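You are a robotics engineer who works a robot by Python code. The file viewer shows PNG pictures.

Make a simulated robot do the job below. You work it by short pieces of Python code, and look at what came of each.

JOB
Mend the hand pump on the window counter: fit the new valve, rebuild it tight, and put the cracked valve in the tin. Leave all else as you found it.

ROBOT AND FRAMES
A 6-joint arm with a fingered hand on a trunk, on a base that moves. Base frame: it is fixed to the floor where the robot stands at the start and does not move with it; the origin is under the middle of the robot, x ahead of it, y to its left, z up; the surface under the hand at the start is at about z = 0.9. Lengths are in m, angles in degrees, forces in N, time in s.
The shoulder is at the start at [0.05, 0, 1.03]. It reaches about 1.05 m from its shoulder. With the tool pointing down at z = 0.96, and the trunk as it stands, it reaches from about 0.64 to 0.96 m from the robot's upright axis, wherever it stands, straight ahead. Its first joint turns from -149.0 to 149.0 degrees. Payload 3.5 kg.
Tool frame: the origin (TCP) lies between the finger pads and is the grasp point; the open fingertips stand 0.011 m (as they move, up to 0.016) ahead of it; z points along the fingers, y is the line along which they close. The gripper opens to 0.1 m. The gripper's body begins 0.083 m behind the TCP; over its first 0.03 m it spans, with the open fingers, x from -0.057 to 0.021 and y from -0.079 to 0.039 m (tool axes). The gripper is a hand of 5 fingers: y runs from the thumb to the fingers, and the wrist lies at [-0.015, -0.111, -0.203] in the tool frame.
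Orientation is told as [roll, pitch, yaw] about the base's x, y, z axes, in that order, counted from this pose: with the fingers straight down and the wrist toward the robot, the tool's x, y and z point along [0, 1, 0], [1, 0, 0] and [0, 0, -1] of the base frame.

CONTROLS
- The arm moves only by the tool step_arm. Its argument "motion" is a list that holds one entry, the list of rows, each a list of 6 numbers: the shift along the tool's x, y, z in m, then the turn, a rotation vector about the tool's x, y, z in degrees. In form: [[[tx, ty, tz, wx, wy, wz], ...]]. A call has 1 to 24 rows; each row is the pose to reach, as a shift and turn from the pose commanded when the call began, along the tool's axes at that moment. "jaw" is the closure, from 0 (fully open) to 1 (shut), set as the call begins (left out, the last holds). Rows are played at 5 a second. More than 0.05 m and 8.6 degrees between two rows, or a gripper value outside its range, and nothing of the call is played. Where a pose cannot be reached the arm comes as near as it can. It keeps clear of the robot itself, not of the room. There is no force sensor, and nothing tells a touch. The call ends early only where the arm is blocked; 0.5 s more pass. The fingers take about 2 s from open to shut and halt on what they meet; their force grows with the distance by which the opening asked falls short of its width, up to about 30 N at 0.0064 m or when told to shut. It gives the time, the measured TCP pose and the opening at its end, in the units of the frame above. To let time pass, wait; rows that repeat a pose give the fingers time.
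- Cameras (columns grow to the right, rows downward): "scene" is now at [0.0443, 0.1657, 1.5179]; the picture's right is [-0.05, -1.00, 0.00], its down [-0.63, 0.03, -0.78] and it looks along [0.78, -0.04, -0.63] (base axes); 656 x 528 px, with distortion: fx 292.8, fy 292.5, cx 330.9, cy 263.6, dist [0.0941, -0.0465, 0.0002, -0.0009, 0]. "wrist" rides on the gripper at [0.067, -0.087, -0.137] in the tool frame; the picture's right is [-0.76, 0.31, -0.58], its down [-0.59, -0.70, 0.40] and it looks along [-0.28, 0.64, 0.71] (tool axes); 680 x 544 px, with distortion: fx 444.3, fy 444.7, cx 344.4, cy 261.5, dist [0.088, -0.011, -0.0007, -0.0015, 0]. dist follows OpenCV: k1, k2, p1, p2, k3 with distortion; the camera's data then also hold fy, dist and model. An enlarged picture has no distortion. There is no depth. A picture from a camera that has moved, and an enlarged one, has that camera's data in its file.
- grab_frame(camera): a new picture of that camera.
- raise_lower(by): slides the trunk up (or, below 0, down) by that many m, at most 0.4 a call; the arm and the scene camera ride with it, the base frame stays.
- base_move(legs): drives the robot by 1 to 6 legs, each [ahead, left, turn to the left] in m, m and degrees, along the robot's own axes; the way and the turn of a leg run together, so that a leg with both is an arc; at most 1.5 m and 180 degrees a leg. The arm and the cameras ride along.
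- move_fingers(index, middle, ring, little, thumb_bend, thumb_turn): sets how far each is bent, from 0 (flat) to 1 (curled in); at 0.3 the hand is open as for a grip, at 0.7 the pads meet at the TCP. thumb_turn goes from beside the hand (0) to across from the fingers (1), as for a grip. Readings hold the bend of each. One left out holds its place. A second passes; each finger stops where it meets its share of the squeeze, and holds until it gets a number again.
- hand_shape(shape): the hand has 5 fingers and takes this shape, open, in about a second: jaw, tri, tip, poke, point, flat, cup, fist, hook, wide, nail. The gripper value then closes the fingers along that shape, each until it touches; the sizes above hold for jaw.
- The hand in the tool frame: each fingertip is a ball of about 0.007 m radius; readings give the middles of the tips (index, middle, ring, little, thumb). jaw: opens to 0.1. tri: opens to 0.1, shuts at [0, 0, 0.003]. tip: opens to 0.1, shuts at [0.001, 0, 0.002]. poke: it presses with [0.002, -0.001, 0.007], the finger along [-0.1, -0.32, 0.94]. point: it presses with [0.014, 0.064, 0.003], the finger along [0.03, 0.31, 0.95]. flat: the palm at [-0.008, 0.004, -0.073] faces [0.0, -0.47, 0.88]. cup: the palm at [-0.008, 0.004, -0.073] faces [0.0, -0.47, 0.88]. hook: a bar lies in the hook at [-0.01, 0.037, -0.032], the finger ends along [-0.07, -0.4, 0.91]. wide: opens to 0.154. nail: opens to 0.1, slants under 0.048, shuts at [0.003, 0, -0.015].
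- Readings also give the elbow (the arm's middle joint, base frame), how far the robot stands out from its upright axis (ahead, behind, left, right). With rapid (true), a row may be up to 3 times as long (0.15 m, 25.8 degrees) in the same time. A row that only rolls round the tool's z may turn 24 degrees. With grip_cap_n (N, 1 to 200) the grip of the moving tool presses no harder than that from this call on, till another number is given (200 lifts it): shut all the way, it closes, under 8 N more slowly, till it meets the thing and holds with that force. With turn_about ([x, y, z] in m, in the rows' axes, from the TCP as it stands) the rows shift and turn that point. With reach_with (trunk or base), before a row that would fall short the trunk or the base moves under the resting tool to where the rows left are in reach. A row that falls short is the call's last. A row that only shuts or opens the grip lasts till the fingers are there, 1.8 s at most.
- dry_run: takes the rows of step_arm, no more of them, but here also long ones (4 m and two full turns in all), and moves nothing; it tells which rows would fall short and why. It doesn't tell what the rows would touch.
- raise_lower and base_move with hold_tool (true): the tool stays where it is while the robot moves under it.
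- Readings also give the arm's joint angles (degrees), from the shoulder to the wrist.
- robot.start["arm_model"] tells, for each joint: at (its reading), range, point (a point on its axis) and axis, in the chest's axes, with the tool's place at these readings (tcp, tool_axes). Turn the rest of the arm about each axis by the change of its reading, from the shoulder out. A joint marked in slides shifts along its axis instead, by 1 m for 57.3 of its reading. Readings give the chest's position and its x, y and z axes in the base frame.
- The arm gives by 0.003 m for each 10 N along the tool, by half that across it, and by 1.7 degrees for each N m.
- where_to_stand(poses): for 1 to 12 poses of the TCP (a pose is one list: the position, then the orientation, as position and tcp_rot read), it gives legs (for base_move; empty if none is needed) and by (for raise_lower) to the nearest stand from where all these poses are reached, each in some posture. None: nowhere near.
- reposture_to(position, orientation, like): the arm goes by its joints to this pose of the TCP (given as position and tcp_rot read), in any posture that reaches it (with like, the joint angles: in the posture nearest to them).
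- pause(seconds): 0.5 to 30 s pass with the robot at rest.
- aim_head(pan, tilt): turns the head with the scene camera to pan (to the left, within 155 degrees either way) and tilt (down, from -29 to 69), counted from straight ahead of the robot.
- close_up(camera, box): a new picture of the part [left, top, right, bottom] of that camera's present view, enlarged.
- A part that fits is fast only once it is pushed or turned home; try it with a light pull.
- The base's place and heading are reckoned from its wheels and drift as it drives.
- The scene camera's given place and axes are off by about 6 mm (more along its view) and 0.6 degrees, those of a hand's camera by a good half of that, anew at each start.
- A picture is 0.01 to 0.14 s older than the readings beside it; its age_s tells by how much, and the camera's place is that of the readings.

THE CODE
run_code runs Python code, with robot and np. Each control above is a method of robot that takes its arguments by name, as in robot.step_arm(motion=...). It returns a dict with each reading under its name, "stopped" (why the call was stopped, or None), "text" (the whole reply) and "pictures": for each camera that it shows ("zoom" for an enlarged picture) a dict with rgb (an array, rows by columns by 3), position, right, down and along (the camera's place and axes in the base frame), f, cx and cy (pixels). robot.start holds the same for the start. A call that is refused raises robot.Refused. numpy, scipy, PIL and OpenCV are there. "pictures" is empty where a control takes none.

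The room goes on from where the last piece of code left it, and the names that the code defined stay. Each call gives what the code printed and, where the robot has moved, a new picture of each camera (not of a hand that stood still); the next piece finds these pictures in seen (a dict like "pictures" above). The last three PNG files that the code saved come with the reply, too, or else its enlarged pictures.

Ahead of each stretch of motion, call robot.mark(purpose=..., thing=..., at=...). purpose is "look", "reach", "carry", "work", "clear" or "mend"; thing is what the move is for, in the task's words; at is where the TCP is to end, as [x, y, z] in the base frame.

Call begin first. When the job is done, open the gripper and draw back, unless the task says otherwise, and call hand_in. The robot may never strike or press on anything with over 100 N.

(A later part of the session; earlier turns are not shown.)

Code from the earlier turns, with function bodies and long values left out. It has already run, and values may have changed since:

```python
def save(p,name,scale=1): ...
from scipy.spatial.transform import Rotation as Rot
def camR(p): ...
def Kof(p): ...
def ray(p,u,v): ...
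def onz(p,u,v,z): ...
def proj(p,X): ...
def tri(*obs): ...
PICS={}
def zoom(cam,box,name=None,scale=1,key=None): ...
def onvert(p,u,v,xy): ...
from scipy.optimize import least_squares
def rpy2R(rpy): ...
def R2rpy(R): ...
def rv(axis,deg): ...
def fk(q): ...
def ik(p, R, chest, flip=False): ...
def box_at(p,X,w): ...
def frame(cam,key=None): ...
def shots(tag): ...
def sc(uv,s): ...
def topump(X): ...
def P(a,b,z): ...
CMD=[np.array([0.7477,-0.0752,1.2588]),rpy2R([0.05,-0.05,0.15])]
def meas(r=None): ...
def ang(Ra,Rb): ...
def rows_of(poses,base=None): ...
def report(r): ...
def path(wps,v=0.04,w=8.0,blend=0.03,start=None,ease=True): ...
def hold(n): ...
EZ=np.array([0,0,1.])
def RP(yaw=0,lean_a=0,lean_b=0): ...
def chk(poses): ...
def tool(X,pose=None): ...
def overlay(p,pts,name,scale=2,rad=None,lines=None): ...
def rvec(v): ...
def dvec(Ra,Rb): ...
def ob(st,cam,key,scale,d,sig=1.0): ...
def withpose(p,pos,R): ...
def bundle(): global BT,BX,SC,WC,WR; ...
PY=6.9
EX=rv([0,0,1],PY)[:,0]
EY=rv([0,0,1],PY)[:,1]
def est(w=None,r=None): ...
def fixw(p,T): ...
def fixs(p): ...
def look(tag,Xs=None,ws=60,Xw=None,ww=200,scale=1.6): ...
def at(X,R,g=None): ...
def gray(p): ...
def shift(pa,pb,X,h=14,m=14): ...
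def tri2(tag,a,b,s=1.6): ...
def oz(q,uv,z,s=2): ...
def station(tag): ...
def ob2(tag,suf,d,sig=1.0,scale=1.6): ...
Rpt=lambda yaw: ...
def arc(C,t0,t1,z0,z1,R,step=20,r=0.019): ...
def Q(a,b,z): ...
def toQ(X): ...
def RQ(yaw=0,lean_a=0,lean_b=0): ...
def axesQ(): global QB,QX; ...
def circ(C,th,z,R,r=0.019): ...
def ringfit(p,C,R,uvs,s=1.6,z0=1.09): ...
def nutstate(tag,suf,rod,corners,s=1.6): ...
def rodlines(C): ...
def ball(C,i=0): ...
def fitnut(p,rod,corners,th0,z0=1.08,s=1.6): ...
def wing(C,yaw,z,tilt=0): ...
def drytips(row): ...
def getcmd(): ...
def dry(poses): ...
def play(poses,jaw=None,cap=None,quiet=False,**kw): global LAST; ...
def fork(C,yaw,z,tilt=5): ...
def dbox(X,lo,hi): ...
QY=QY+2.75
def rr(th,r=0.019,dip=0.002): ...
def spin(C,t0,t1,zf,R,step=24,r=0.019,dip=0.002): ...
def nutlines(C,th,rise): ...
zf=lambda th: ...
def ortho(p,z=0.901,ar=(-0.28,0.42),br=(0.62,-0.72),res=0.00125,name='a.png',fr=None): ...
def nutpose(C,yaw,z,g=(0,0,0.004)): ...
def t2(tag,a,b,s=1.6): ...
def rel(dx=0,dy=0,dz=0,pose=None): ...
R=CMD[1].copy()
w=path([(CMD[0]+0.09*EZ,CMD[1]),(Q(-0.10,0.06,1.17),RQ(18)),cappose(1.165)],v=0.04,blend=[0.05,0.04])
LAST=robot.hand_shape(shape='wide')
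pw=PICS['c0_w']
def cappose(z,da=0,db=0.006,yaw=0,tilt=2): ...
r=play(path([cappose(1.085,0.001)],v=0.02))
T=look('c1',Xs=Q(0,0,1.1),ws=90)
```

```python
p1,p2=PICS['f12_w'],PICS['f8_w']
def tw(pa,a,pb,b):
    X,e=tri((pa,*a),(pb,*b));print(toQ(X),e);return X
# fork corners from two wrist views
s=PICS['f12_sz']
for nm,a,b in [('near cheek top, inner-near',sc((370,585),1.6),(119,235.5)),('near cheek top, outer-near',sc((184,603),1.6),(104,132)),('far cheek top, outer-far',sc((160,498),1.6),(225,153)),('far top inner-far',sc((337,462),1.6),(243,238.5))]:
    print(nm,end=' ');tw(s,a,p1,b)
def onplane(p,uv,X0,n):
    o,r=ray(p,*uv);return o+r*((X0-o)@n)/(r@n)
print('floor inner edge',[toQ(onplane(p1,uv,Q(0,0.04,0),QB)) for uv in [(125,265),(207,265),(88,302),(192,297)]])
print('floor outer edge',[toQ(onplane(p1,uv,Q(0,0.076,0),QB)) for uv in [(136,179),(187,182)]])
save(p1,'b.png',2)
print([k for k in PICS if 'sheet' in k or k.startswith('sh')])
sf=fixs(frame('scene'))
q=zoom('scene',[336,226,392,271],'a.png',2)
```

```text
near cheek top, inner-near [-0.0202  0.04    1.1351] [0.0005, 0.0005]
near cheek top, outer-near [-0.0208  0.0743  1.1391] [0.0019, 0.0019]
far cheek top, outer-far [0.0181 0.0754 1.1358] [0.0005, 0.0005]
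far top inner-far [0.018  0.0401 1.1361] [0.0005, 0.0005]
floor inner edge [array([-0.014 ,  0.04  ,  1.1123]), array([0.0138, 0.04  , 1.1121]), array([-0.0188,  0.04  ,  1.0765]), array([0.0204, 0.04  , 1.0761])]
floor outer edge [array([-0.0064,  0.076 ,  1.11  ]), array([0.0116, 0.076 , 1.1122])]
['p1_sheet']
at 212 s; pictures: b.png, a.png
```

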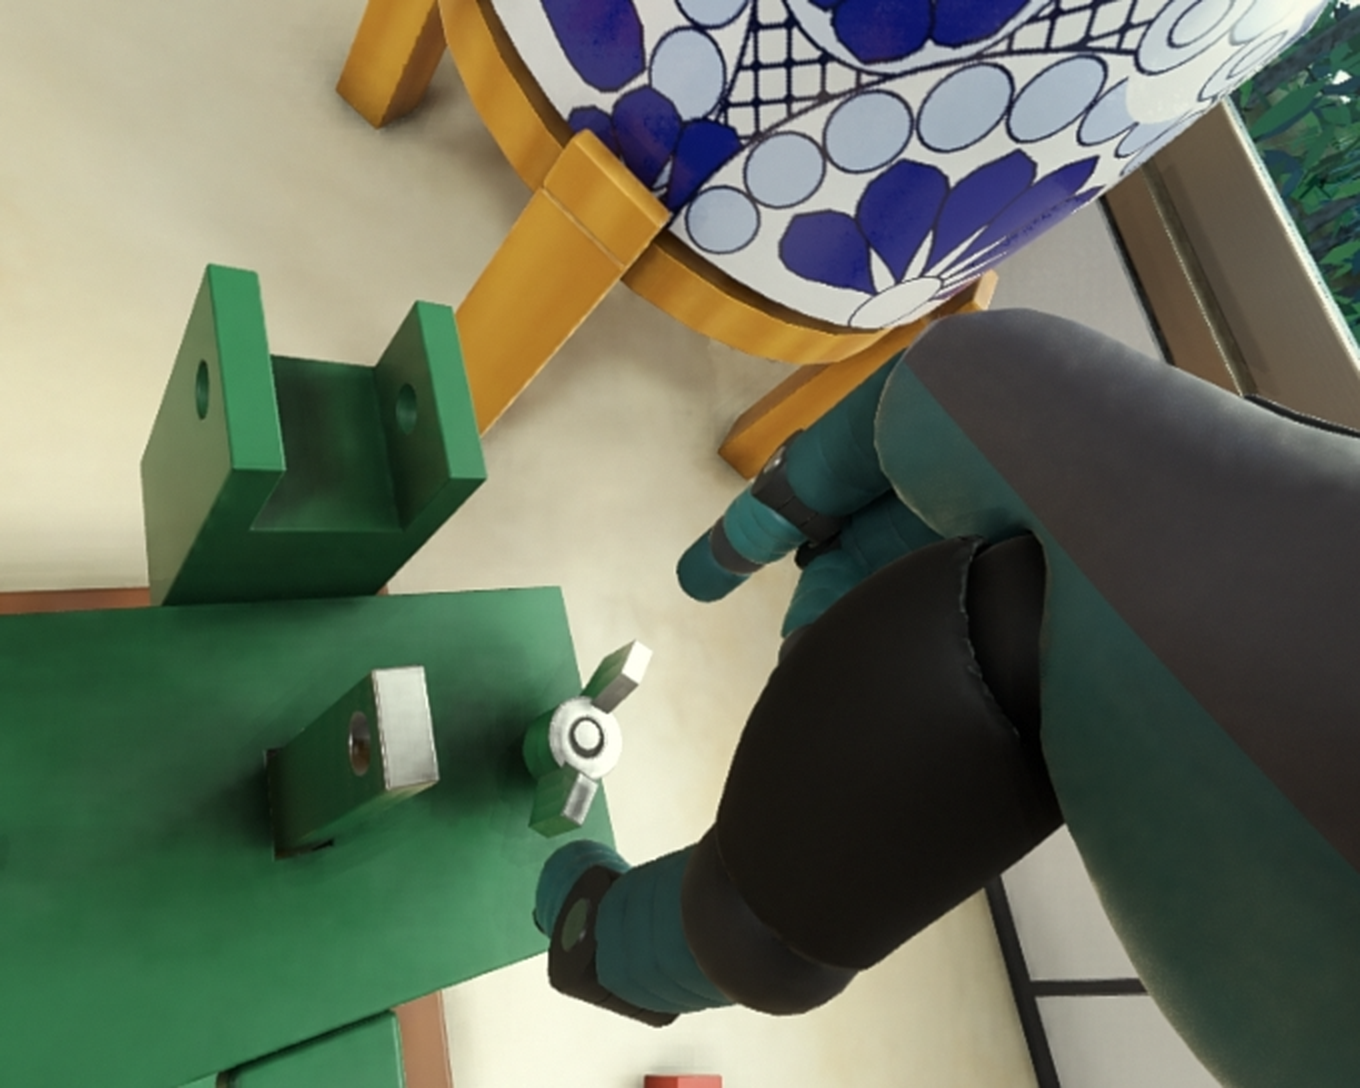

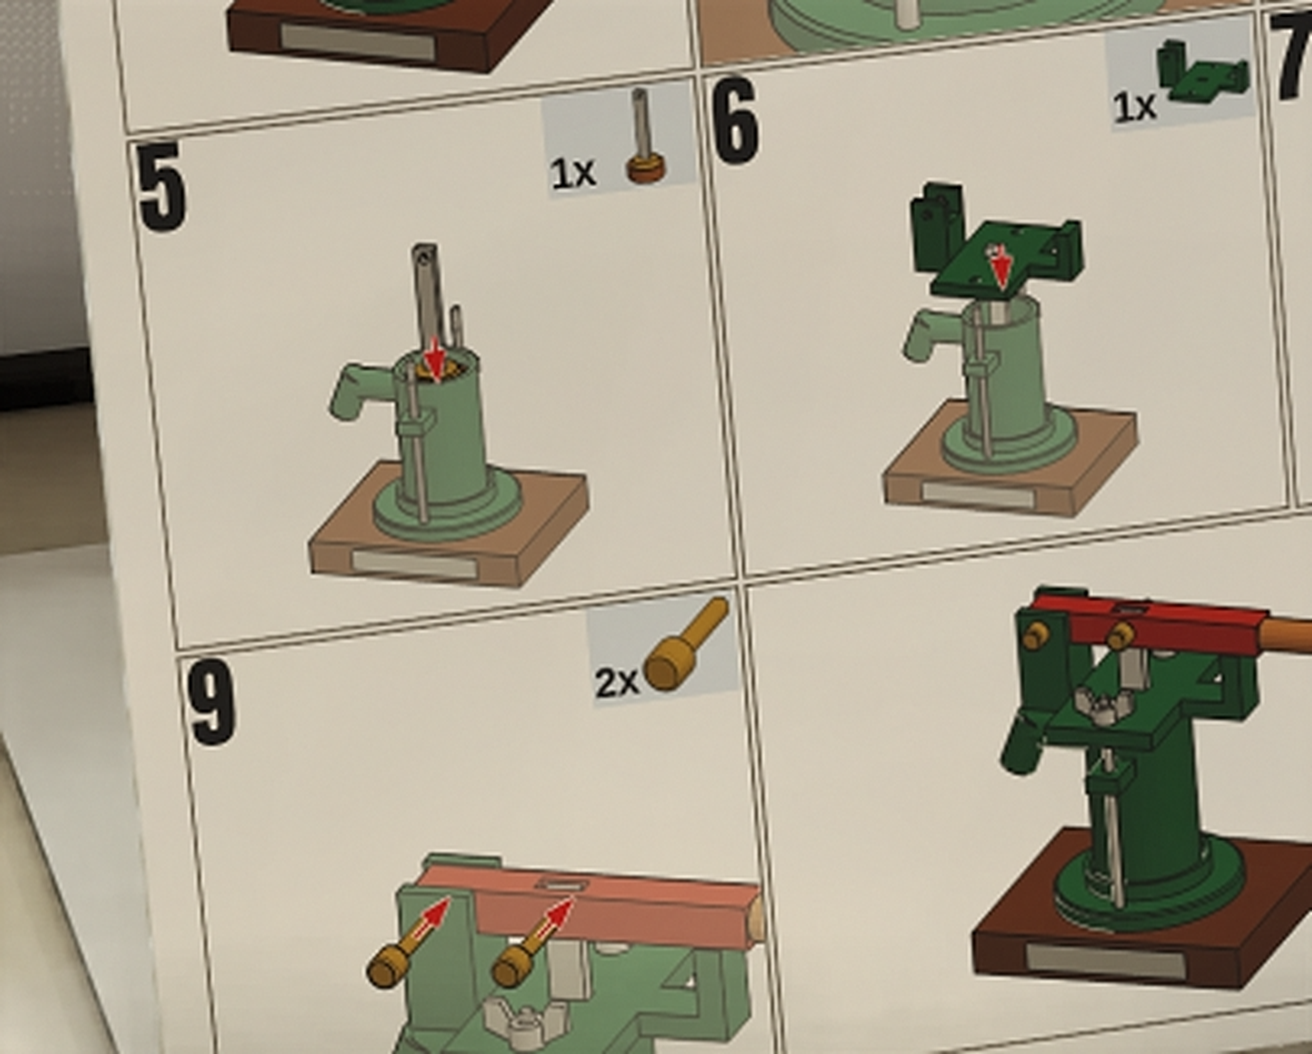

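```python
def forkpose(z,db=0.002,da=0.0,yaw=-90,tilt=0): return at(Q(da-0.0005,0.058+db,z),RQ(yaw)@rv([1,0,0],tilt))
for z in (1.165,1.10,1.20):
    print(z,dry([forkpose(z)]));chk([forkpose(z)])
for yaw in (-82,-60,-40):
    pp=at(P(0.05,-0.29,0.936)+rv(EZ,PY+yaw+90)@np.array([0,0.058,0]),RP(yaw));print(yaw,dry([pp]));chk([pp])
# jar outline
sf=PICS['f14_s'];
for z,rad in [(1.05,0.12),(1.13,0.135),(1.2,0.125)]:pass
C=P(0.215,0.32,0)
L=[np.array([C+rad*(np.cos(t)*EX+np.sin(t)*EY)+z*EZ for t in np.linspace(0,6.29,40)]) for z,rad in [(1.03,0.12),(1.15,0.135),(1.25,0.09),(1.40,0.135)]]
overlay(sf,[forkpose(1.1)[0]],'a.png',2,lines=L)
```

```text
1.165 every row is in reach
[0.0134 0.0516 1.168 ] [ -35.  103.    0.   16.  -38. -112.   98.] True
1.1 every row is in reach
[0.0134 0.0516 1.103 ] [ -35.   98.    0.   16.  -37. -108.  101.] True
1.2 every row is in reach
[0.0134 0.0516 1.203 ] [ -35.  105.    0.   17.  -38. -114.   96.] True
-82 every row is in reach
[ 0.0419 -0.2326  0.939 ] [-12.  85.   0.  12. -37. -85.  91.] True
-60 every row is in reach
[ 0.021  -0.2398  0.939 ] [-11.  85.   0.   9. -35. -70.  71.] True
-40 every row is in reach
[ 0.0056 -0.2527  0.939 ] [ -7.  84.   0.   6. -27. -57.  49.] True
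at 212 s; pictures: scene, wrist, a.png
```

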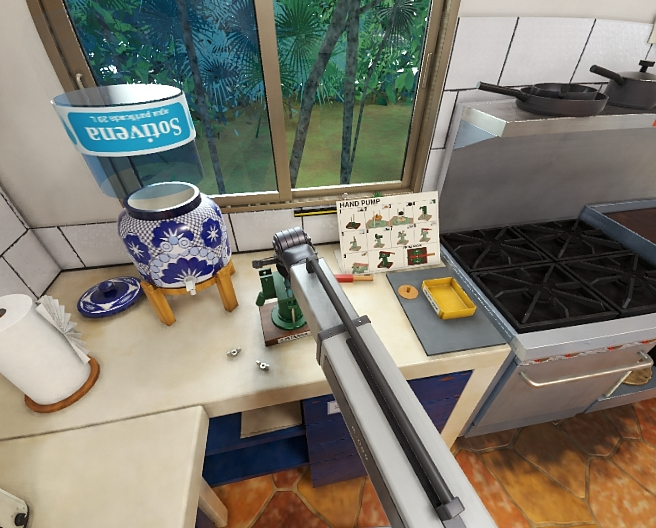

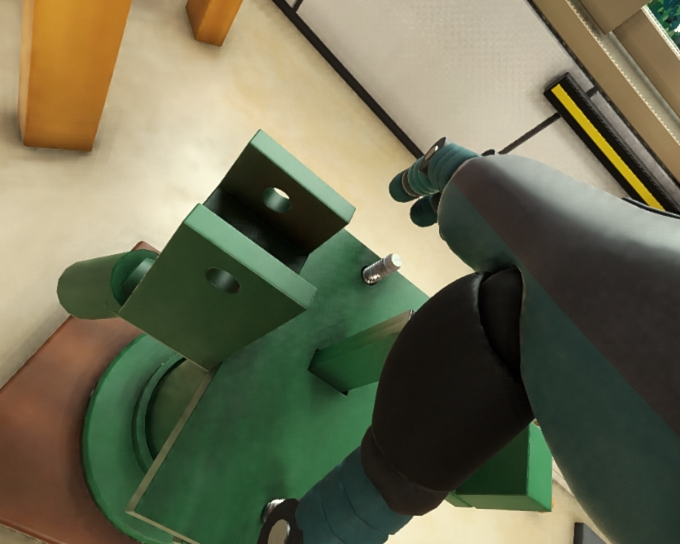

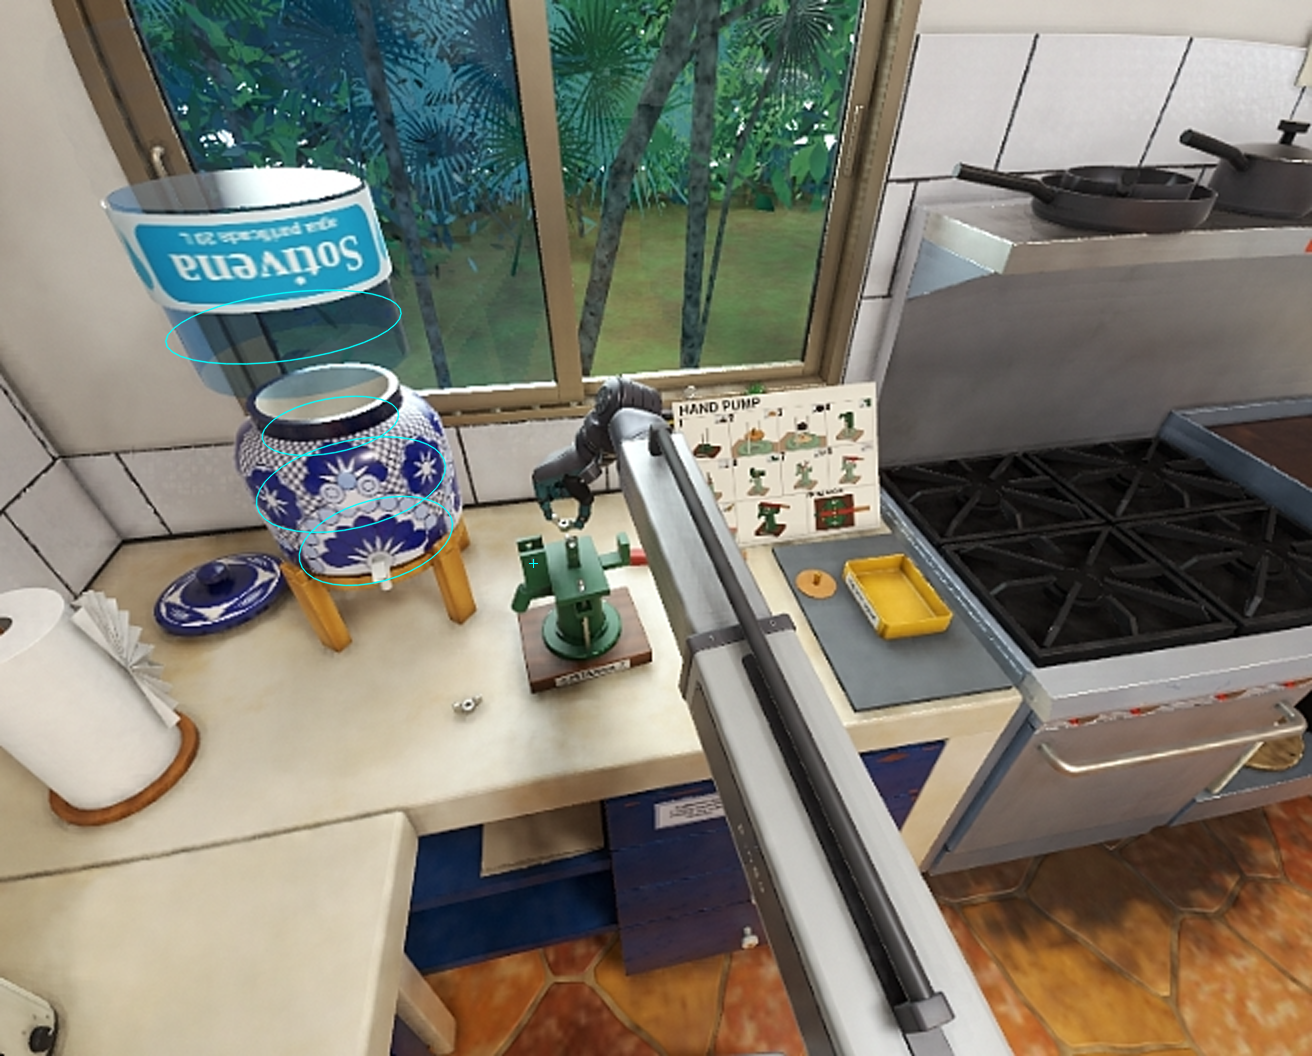

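```python
C=P(0.20,0.315,0)
for uv in [(236,462),(463,490),(410,350),(372,200)]:
    o,r_=ray(sf,*sc(uv,2));d=r_[:2]/np.linalg.norm(r_[:2]);t=(C[:2]-o[:2])@d
    print('radius',abs(np.cross(d,C[:2]-o[:2])),'z',o[2]+r_[2]*t/np.linalg.norm(r_[:2]))
hov=forkpose(1.162)
print('cam clearance',np.linalg.norm((tool(WC,hov)-C)[:2]))
w=path([(Q(0.001,0.008,1.16),RQ(-2)),hov],v=0.035,w=8.3,blend=0.015)
for p,R in w: print(toQ(p),np.round(np.degrees(Rot.from_matrix(RQ(0).T@R).as_rotvec())),round(np.linalg.norm((tool(WC,(p,R))-C)[:2]),3))
```

```text
radius 0.12689519177375824 z 1.2409950586626446
radius 0.15022495834749572 z 1.0980749491520552
radius 0.13088350542638072 z 1.34839791973483
radius 0.13803581524563102 z 1.5365051002824046
cam clearance 0.21570241363041767
[0.001  0.0065 1.104 ] [ 1. -0.  1.] 0.374
[0.001  0.0074 1.1384] [ 1. -0.  1.] 0.374
[0.0009 0.0114 1.1564] [ 0. -0.  8.] 0.36
[0.0008 0.0163 1.1598] [ 0. -0. 16.] 0.343
[0.0006 0.0211 1.1612] [ 0. -0. 24.] 0.325
[0.0005 0.0259 1.1617] [ 0.  0. 32.] 0.307
[0.0003 0.0308 1.1622] [ 0.  0. 41.] 0.29
[0.0002 0.0356 1.1627] [ 0.  0. 49.] 0.273
[0.0001 0.0404 1.1631] [ 0.  0. 57.] 0.258
[-0.0001  0.0453  1.1636] [ 0.  0. 65.] 0.244
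[-0.0002  0.0501  1.164 ] [ 0.  0. 73.] 0.233
[-0.0004  0.0549  1.1645] [ 0.  0. 81.] 0.223
[-0.0005  0.0583  1.1648] [ 0.  0. 87.] 0.218
[-0.0005  0.06    1.165 ] [ 0.  0. 90.] 0.216
at 212 s; pictures: none, as the robot has not moved
```

```python
robot.mark(purpose='reach',thing='cap',at=[float(x) for x in forkpose(1.10)[0]])
r=play(w)
LAST=robot.hand_shape(shape='jaw')
r=play(path([forkpose(1.149)],v=0.004),jaw=0.54,cap=25);print(r['bend'],r['fingertips'])
T=look('c2',Xs=Q(0,0.03,1.13),ws=80,Xw=Q(0,0.04,1.13),ww=330)
for t in r['fingertips']: print(toQ(T[0]+T[1]@np.array(t)))
```

```text
t 215.7 pump [0.0124 0.0507 1.1645] rpy [0.1, -0.1, -75.0] err mm(pump axes) [-1.  -0.9 -0.5] rot err [-0.1 -0.1  0.2] gap 0.1538 stopped None
t 218.2 pump [0.0135 0.0517 1.1508] rpy [-0.1, -0.2, -74.9] err mm(pump axes) [ 0.   0.1 -1.2] rot err [-0.2  0.   0.2] gap 0.0442 stopped None
[0.53, 0.53, 0.52, 0.51, 0.54, 1.0] [[0.0055, 0.028, 0.0049], [-0.0113, 0.0279, 0.0042], [-0.0265, 0.0312, 0.0002], [-0.0437, 0.0333, -0.0122], [0.0014, -0.0273, 0.0014]]
est-cmd mm [-0.5 -0.4 -0.7] deg [-0.17 -0.02  0.34] scene cam [0.0732 0.2783 1.6871]
[0.0047 0.0317 1.1465]
[-0.0121  0.0317  1.1472]
[-0.0273  0.0283  1.1512]
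[-0.0445  0.0262  1.1636]
[0.0002 0.087  1.1499]
at 218 s; pictures: scene, wrist, a.png, b.png
```

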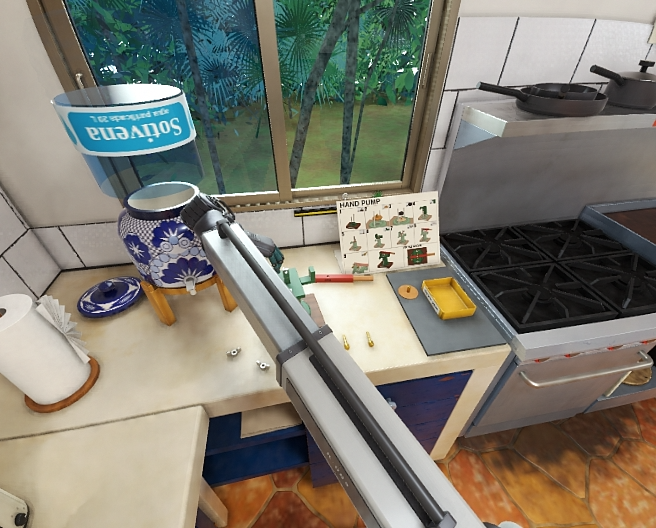

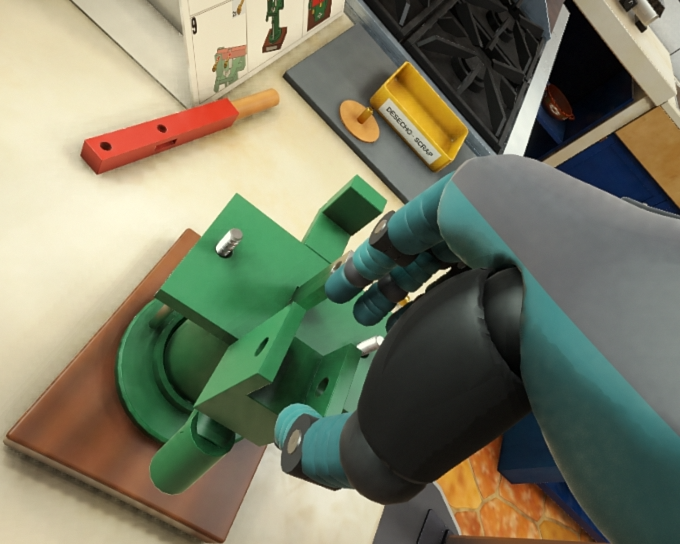

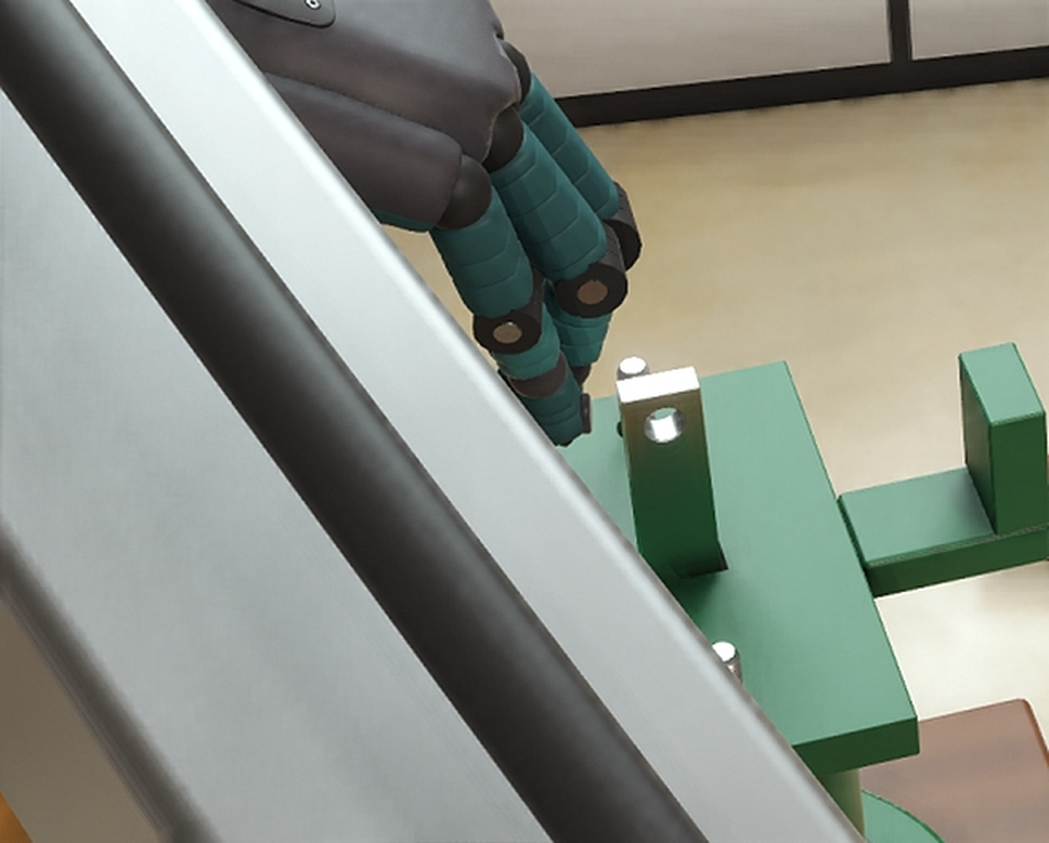

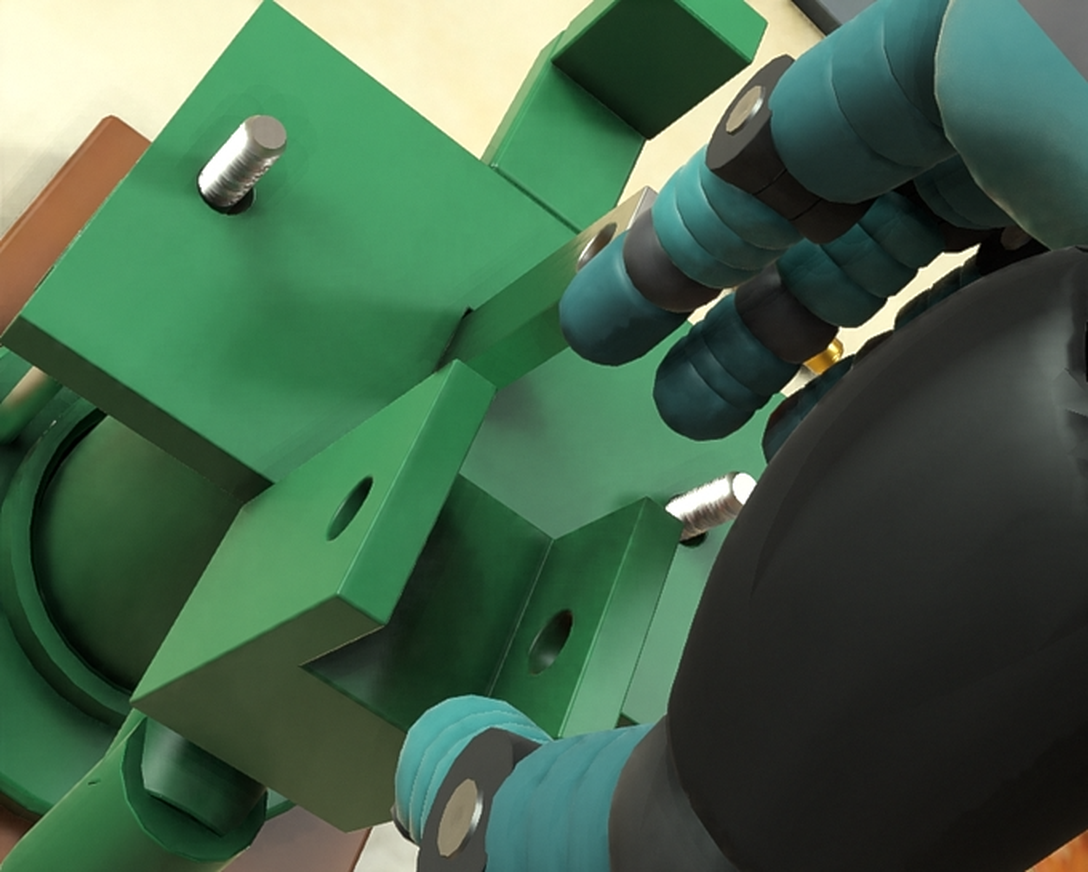

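```python
wz=PICS['c2_wz']
print([toQ(onz(wz,*sc(uv,1.6),1.136)) for uv in [(456,359),(337,595),(683,522)]],toQ(onz(wz,*sc((266,133),1.6),1.0965)))
g=forkpose(1.1005,db=0.0012,da=-0.0008)
r=play(path([forkpose(1.14,db=0.0012,da=-0.0008),g],v=0.012,blend=0.004),jaw=0.505);print(r['fingertips'])
T=look('c3',Xs=Q(0,0.03,1.11),ws=80,Xw=Q(0,0.04,1.105),ww=360)
for t in r['fingertips']: print(toQ(T[0]+T[1]@np.array(t)))
```

```text
[array([0.0175, 0.041 , 1.136 ]), array([0.0176, 0.0763, 1.136 ]), array([-0.0215,  0.041 ,  1.136 ])] [0.0504 0.0004 1.0965]
t 219.7 pump [0.0116 0.0504 1.1037] rpy [0.0, -0.2, -74.8] err mm(pump axes) [-1.1 -0.3  0.2] rot err [-0.2 -0.1  0.3] gap 0.0485 stopped None
[[0.0058, 0.0322, 0.0044], [-0.0108, 0.0327, 0.004], [-0.0271, 0.0316, -0.0004], [-0.0434, 0.033, -0.013], [0.0002, -0.0316, 0.0023]]
est-cmd mm [-1.6 -0.5  0.2] deg [-0.2  -0.06  0.39] scene cam [0.0732 0.2783 1.6871]
[0.0031 0.0268 1.0995]
[-0.0135  0.0262  1.0999]
[-0.0298  0.0272  1.1042]
[-0.0461  0.0257  1.1168]
[-0.003   0.0906  1.1013]
at 220 s; pictures: scene, wrist, a.png, b.png
```

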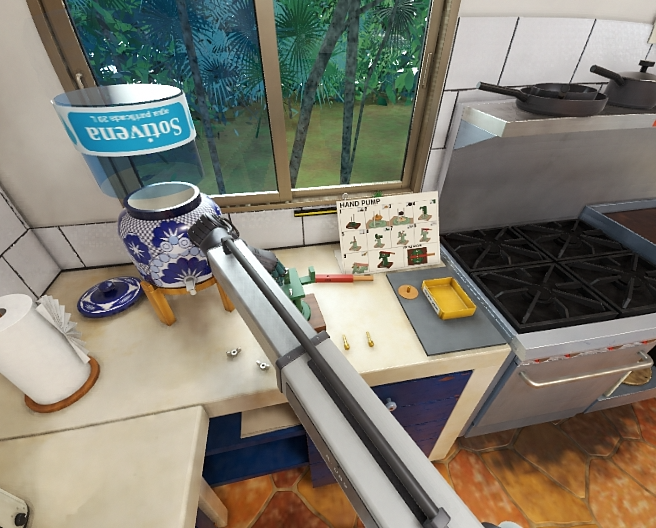

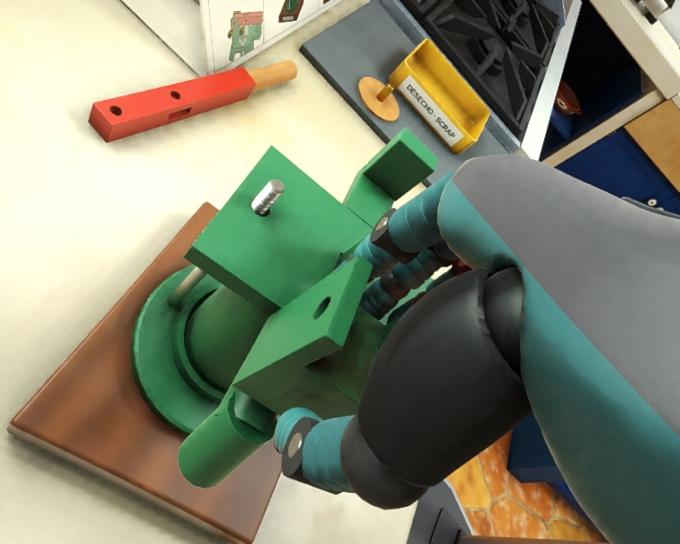

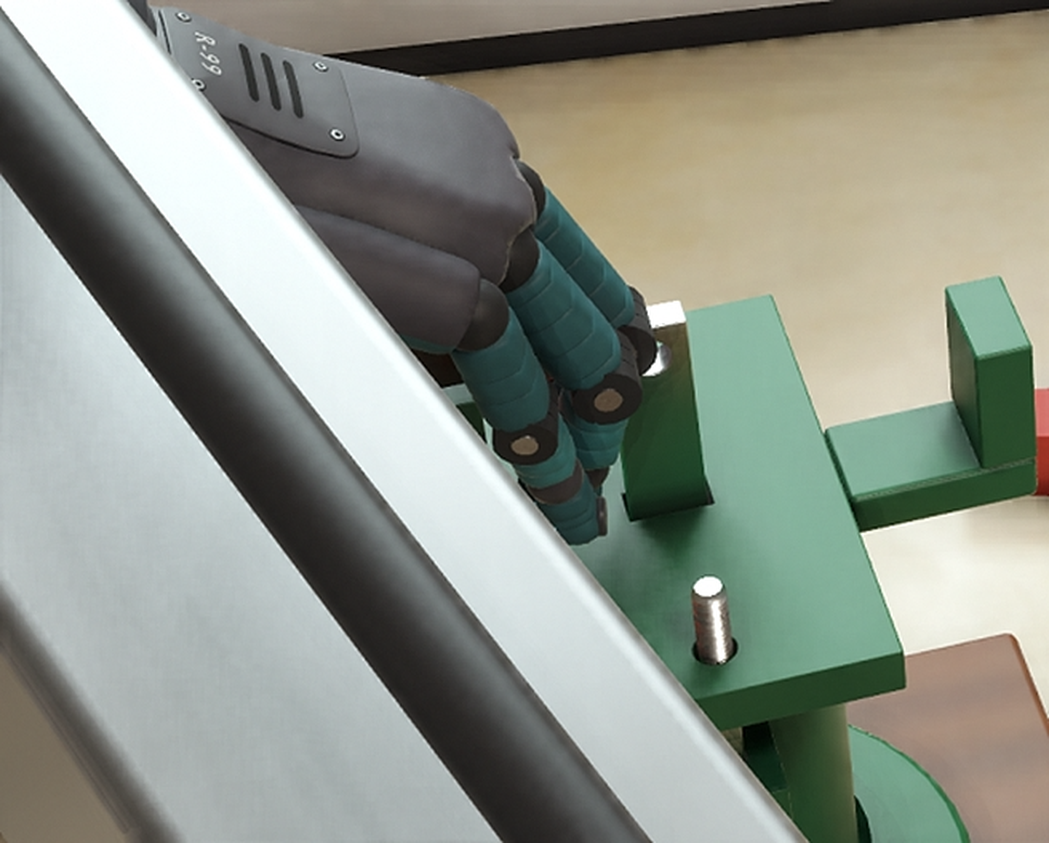

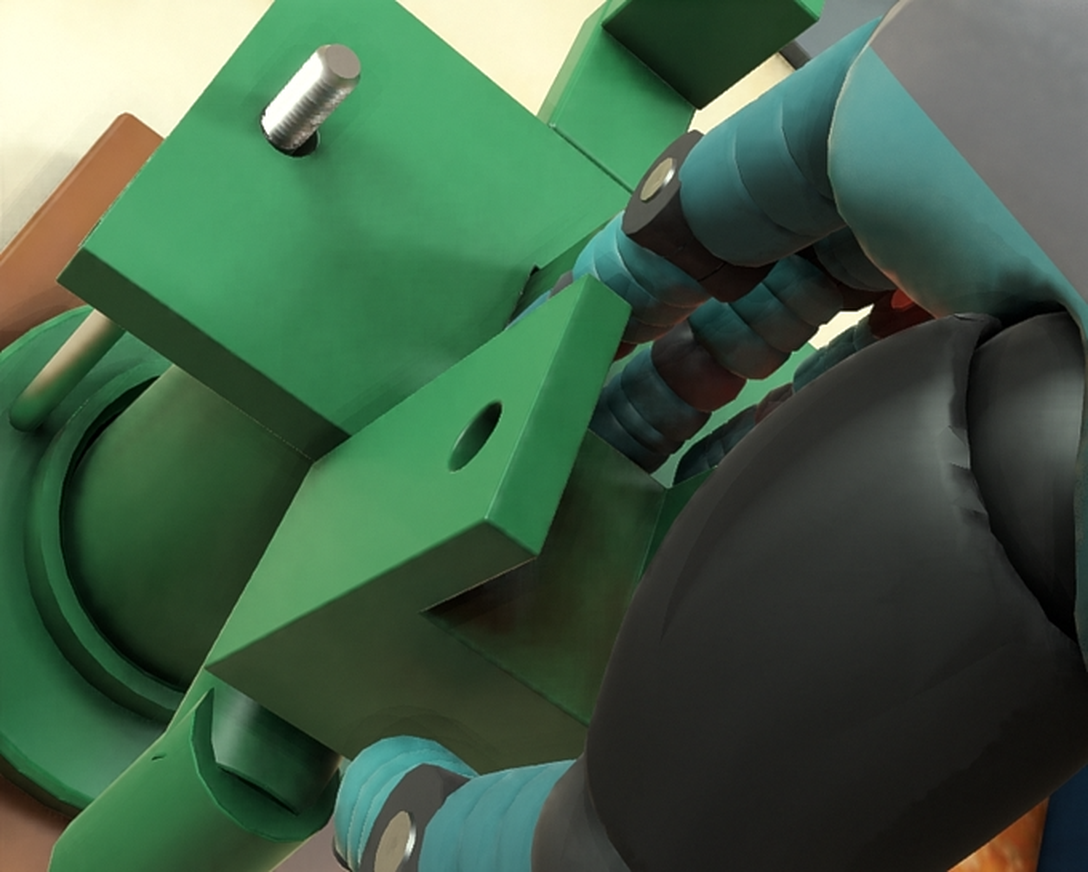

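```python
r=play(hold(6),jaw=1.0,cap=25);print(r['bend'],r['fingertips'])
T=look('c4',Xs=Q(0,0.0,1.10),ws=90,Xw=Q(0,0.04,1.105),ww=360)
CAPG=(CMD[0].copy(),CMD[1].copy())
```

```text
t 222.1 pump [0.012  0.0504 1.1039] rpy [-0.1, -0.3, -74.7] err mm(pump axes) [-0.7 -0.3  0.4] rot err [-0.3  0.   0.4] gap 0.0272 stopped None
[0.57, 0.57, 0.62, 0.63, 0.58, 1.0] [[0.006, 0.023, 0.0039], [-0.0112, 0.0227, 0.0043], [-0.027, 0.0172, 0.001], [-0.0426, 0.0171, -0.0112], [-0.0001, -0.0221, 0.0025]]
est-cmd mm [-1.2 -0.5  0.5] deg [-0.28 -0.01  0.48] scene cam [0.0731 0.2784 1.6871]
at 222 s; pictures: scene, wrist, a.png, b.png
```

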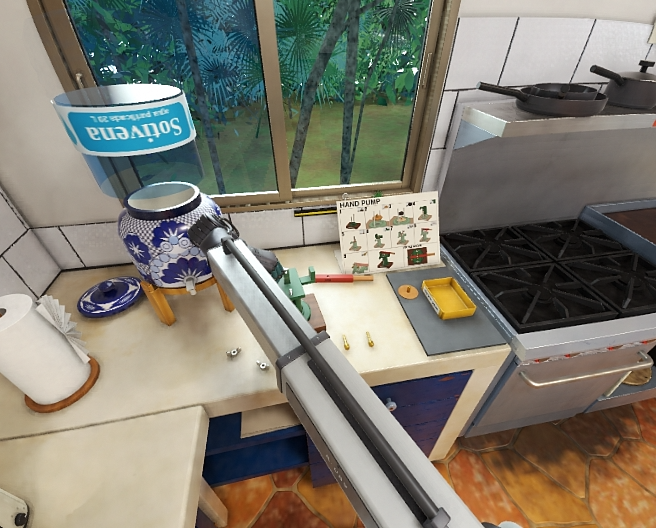

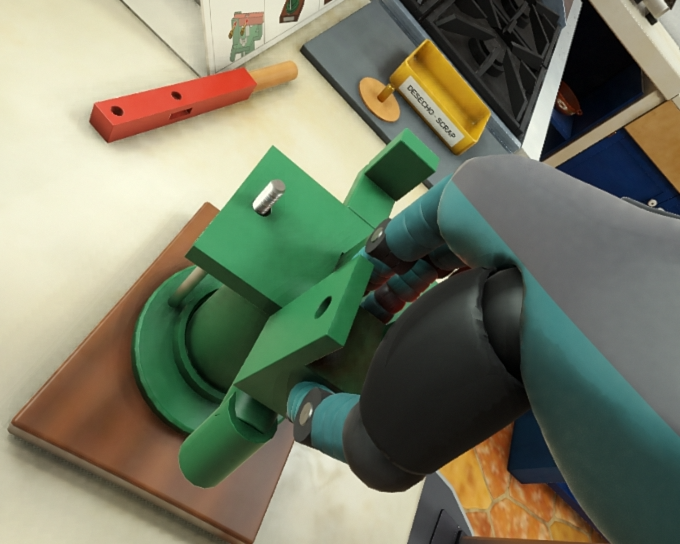

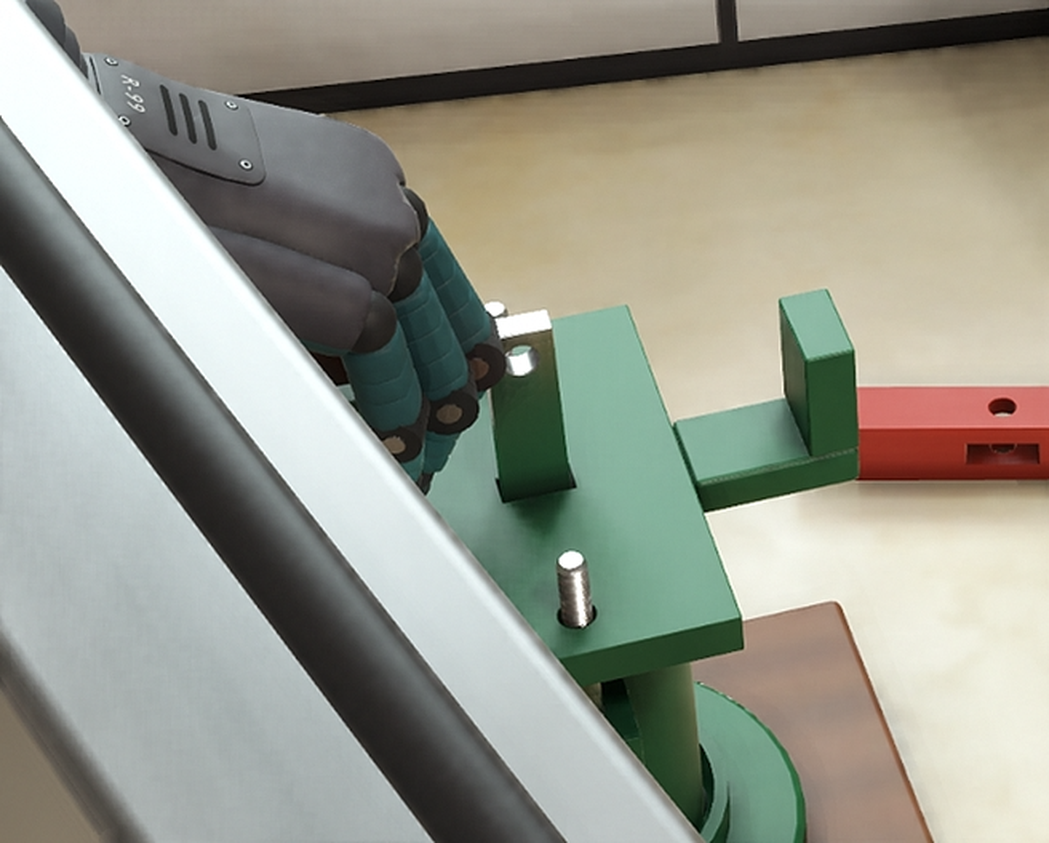

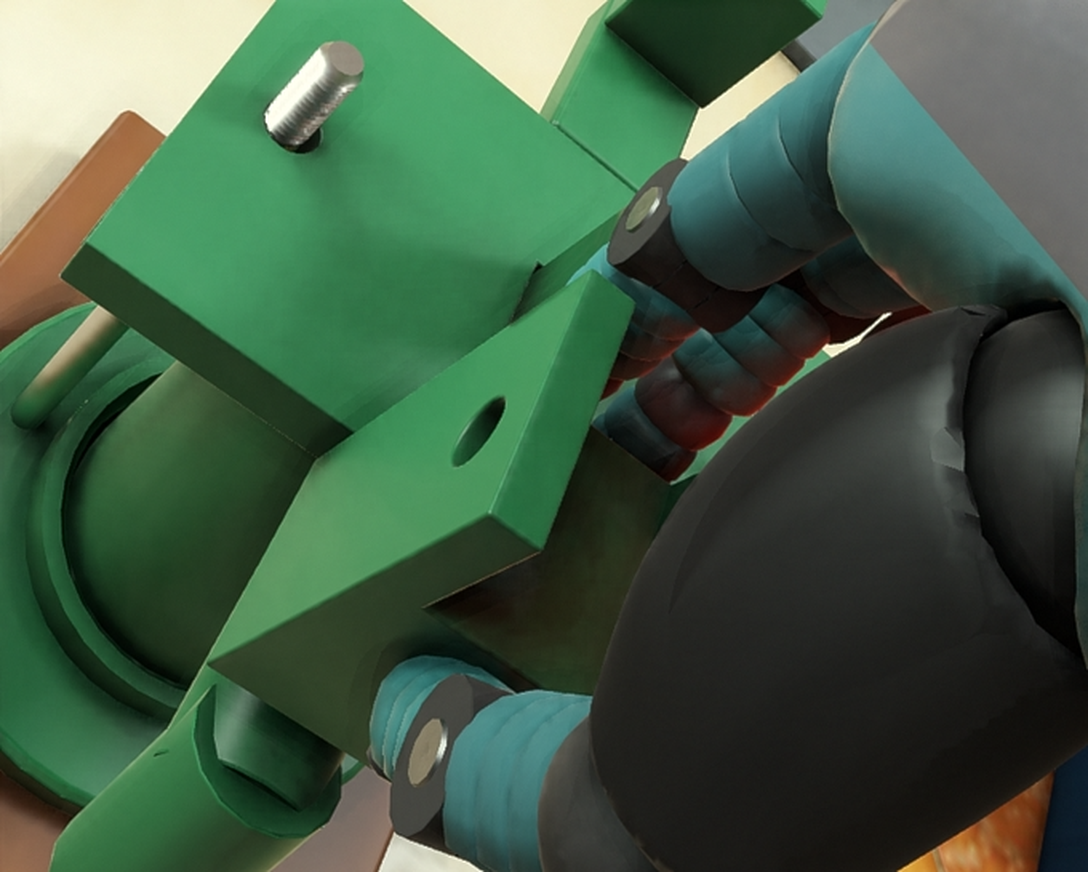

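```python
robot.mark(purpose='carry',thing='cap',at=[float(x) for x in P(0.04,-0.232,0.939)])
r=play([rel(dz=-d) for d in (0.003,0.008,0.014,0.02,0.026,0.03)]);print(r['bend'],r['fingertips'])
T=look('c5',Xs=Q(0,0.0,1.11),ws=90,Xw=Q(0,0.02,1.125),ww=420)
def incam(tag,uvs,z):
    p=PICS[tag];return [toQ(onz(p,*uv,z)) for uv in uvs]
```

```text
t 223.8 pump [0.0152 0.0478 1.1277] rpy [-0.1, 0.6, -75.4] err mm(pump axes) [ 2.5 -2.9 -5.8] rot err [ 0.6  0.2 -0.2] gap 0.0259 stopped None
[0.55, 0.55, 0.63, 0.63, 0.58, 1.0] [[0.0052, 0.0247, 0.0037], [-0.0111, 0.0252, 0.0041], [-0.0271, 0.0164, 0.0009], [-0.0426, 0.0171, -0.0112], [0.0004, -0.02, 0.0013]]
est-cmd mm [ 2.  -2.7 -5.7] deg [ 0.6   0.18 -0.22] scene cam [0.0752 0.2779 1.687 ]
at 224 s; pictures: scene, wrist, a.png, b.png
```

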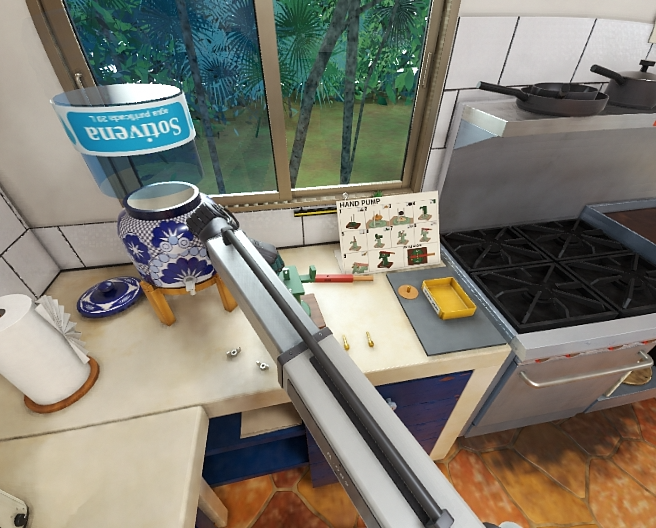

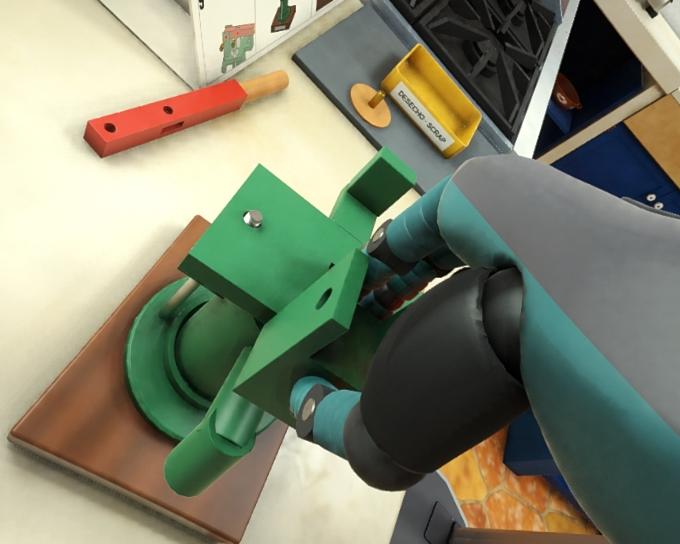

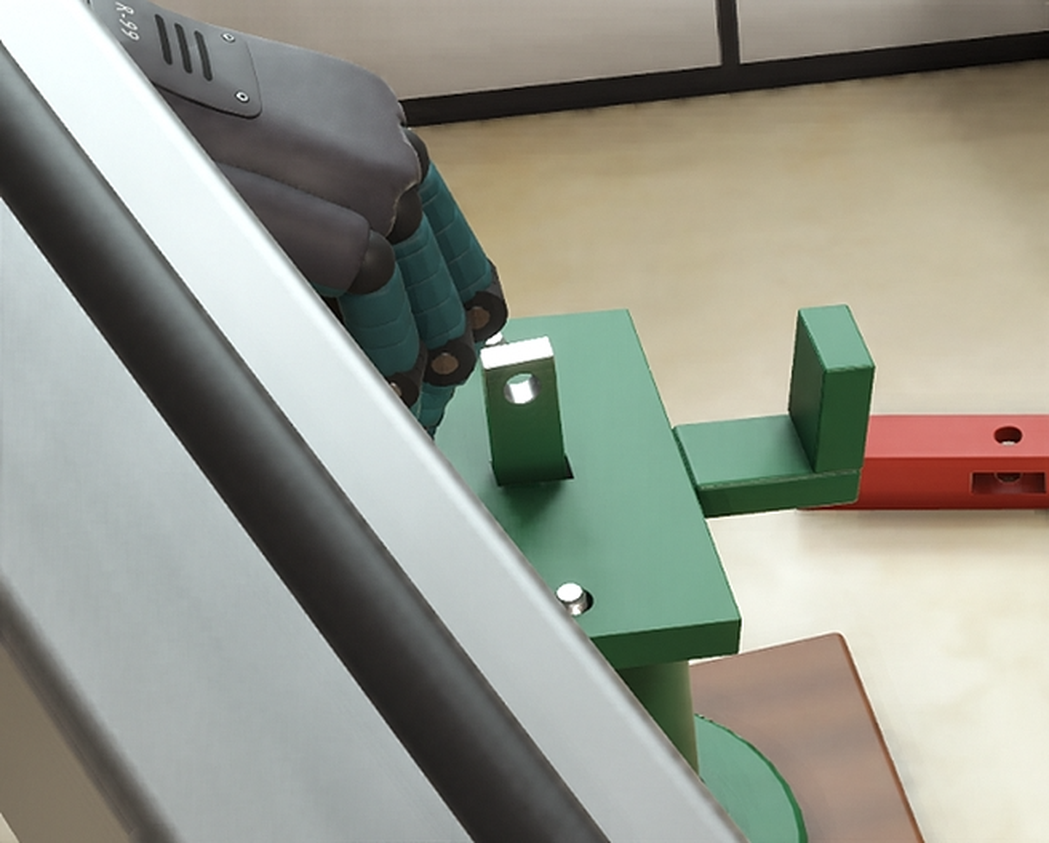

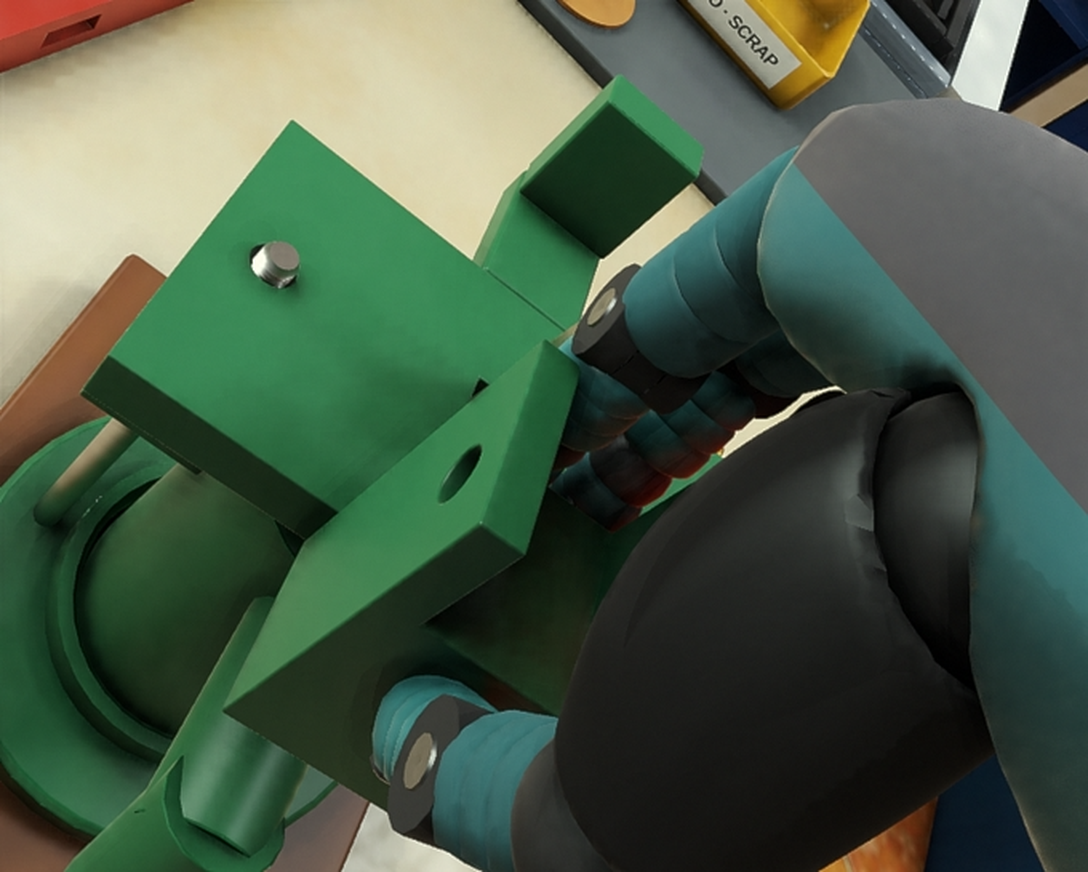

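```python
CAPM={'FR':(0.066,-0.04,0),'FL':(0.066,0.04,0),'FLb':(0.066,0.04,-0.012),'NR':(-0.066,-0.04,0),'NRb':(-0.066,-0.04,-0.012),'NL':(-0.066,0.04,0),'NLb':(-0.066,0.04,-0.012),
'kIF':(0.0195,0.04,0.058),'kOF':(0.0195,0.076,0.058),'kOFb':(0.0195,0.076,-0.012),'kIFb':(0.0195,0.04,-0.012),
'pFO':(0.014,-0.085,0.036),'pNO':(-0.014,-0.085,0.036),'pNI':(-0.014,-0.073,0.036),'pFI':(0.014,-0.073,0.036)}
def fitpose(M,obs,X0,R0,wz=None):
    def f(x):
        R=rvec(x[3:])@R0;return np.concatenate([(proj(p,X0+x[:3]/1000+R@np.array(M[k]))[0]-sc(uv,s))*1000*np.linalg.norm(X0-p['position'])/p['f'] for p,s,d in obs for k,uv in d.items()])
    o=least_squares(f,np.zeros(6));X=X0+o.x[:3]/1000;R=rvec(o.x[3:])@R0
    print('Q',toQ(X),'rot about a,b,z',np.degrees(Rot.from_matrix(RQ0().T@R).as_rotvec()).round(2),'res mm',np.abs(o.fun).max().round(2));return X,R
def RQ0(): return rv(EZ,QY)
c4=fitpose(CAPM,[(PICS['c4_wz'],1.6,{'FL':(88,241),'FLb':(60,277),'kIF':(591,269),'kOF':(492,512),'kOFb':(209,665),'kIFb':(315,459)}),(PICS['c4_sz'],1.6,{'FR':(626,305),'NR':(742,618),'NRb':(744,648),'pFO':(828,290),'pNO':(854,350),'pNI':(807,359),'pFI':(780,297)})],Q(0,0,1.078),RQ0())
c5=fitpose(CAPM,[(PICS['c5_wz'],1.6,{'FR':(292,120),'FL':(109,356),'FLb':(82,392),'kIF':(544,339),'kOF':(481,524),'kOFb':(224,710),'kIFb':(304,541)}),(PICS['c5_sz'],1.6,{'FR':(628,309),'NR':(741,619),'NRb':(738,652),'pFO':(847,305),'pNO':(874,366),'pNI':(826,369),'pFI':(800,309)})],Q(0,0,1.09),RQ0())
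for tag,(X,R) in (('c4',c4),('c5',c5)):
    T=PICS[tag+'_w']['T'];print(T[1].T@(X+R@np.array([0,0.058,0.022])-T[0]))
```

```text
Q [-0.0035 -0.0001  1.0797] rot about a,b,z [-0.17  0.56 -0.31] res mm 1.19
Q [-0.0018 -0.0007  1.0935] rot about a,b,z [ 7.86  1.62 -0.77] res mm 1.2
[-0.0004  0.0008  0.0026]
[-0.0006  0.0026  0.0046]
at 224 s; pictures: none, as the robot has not moved
```

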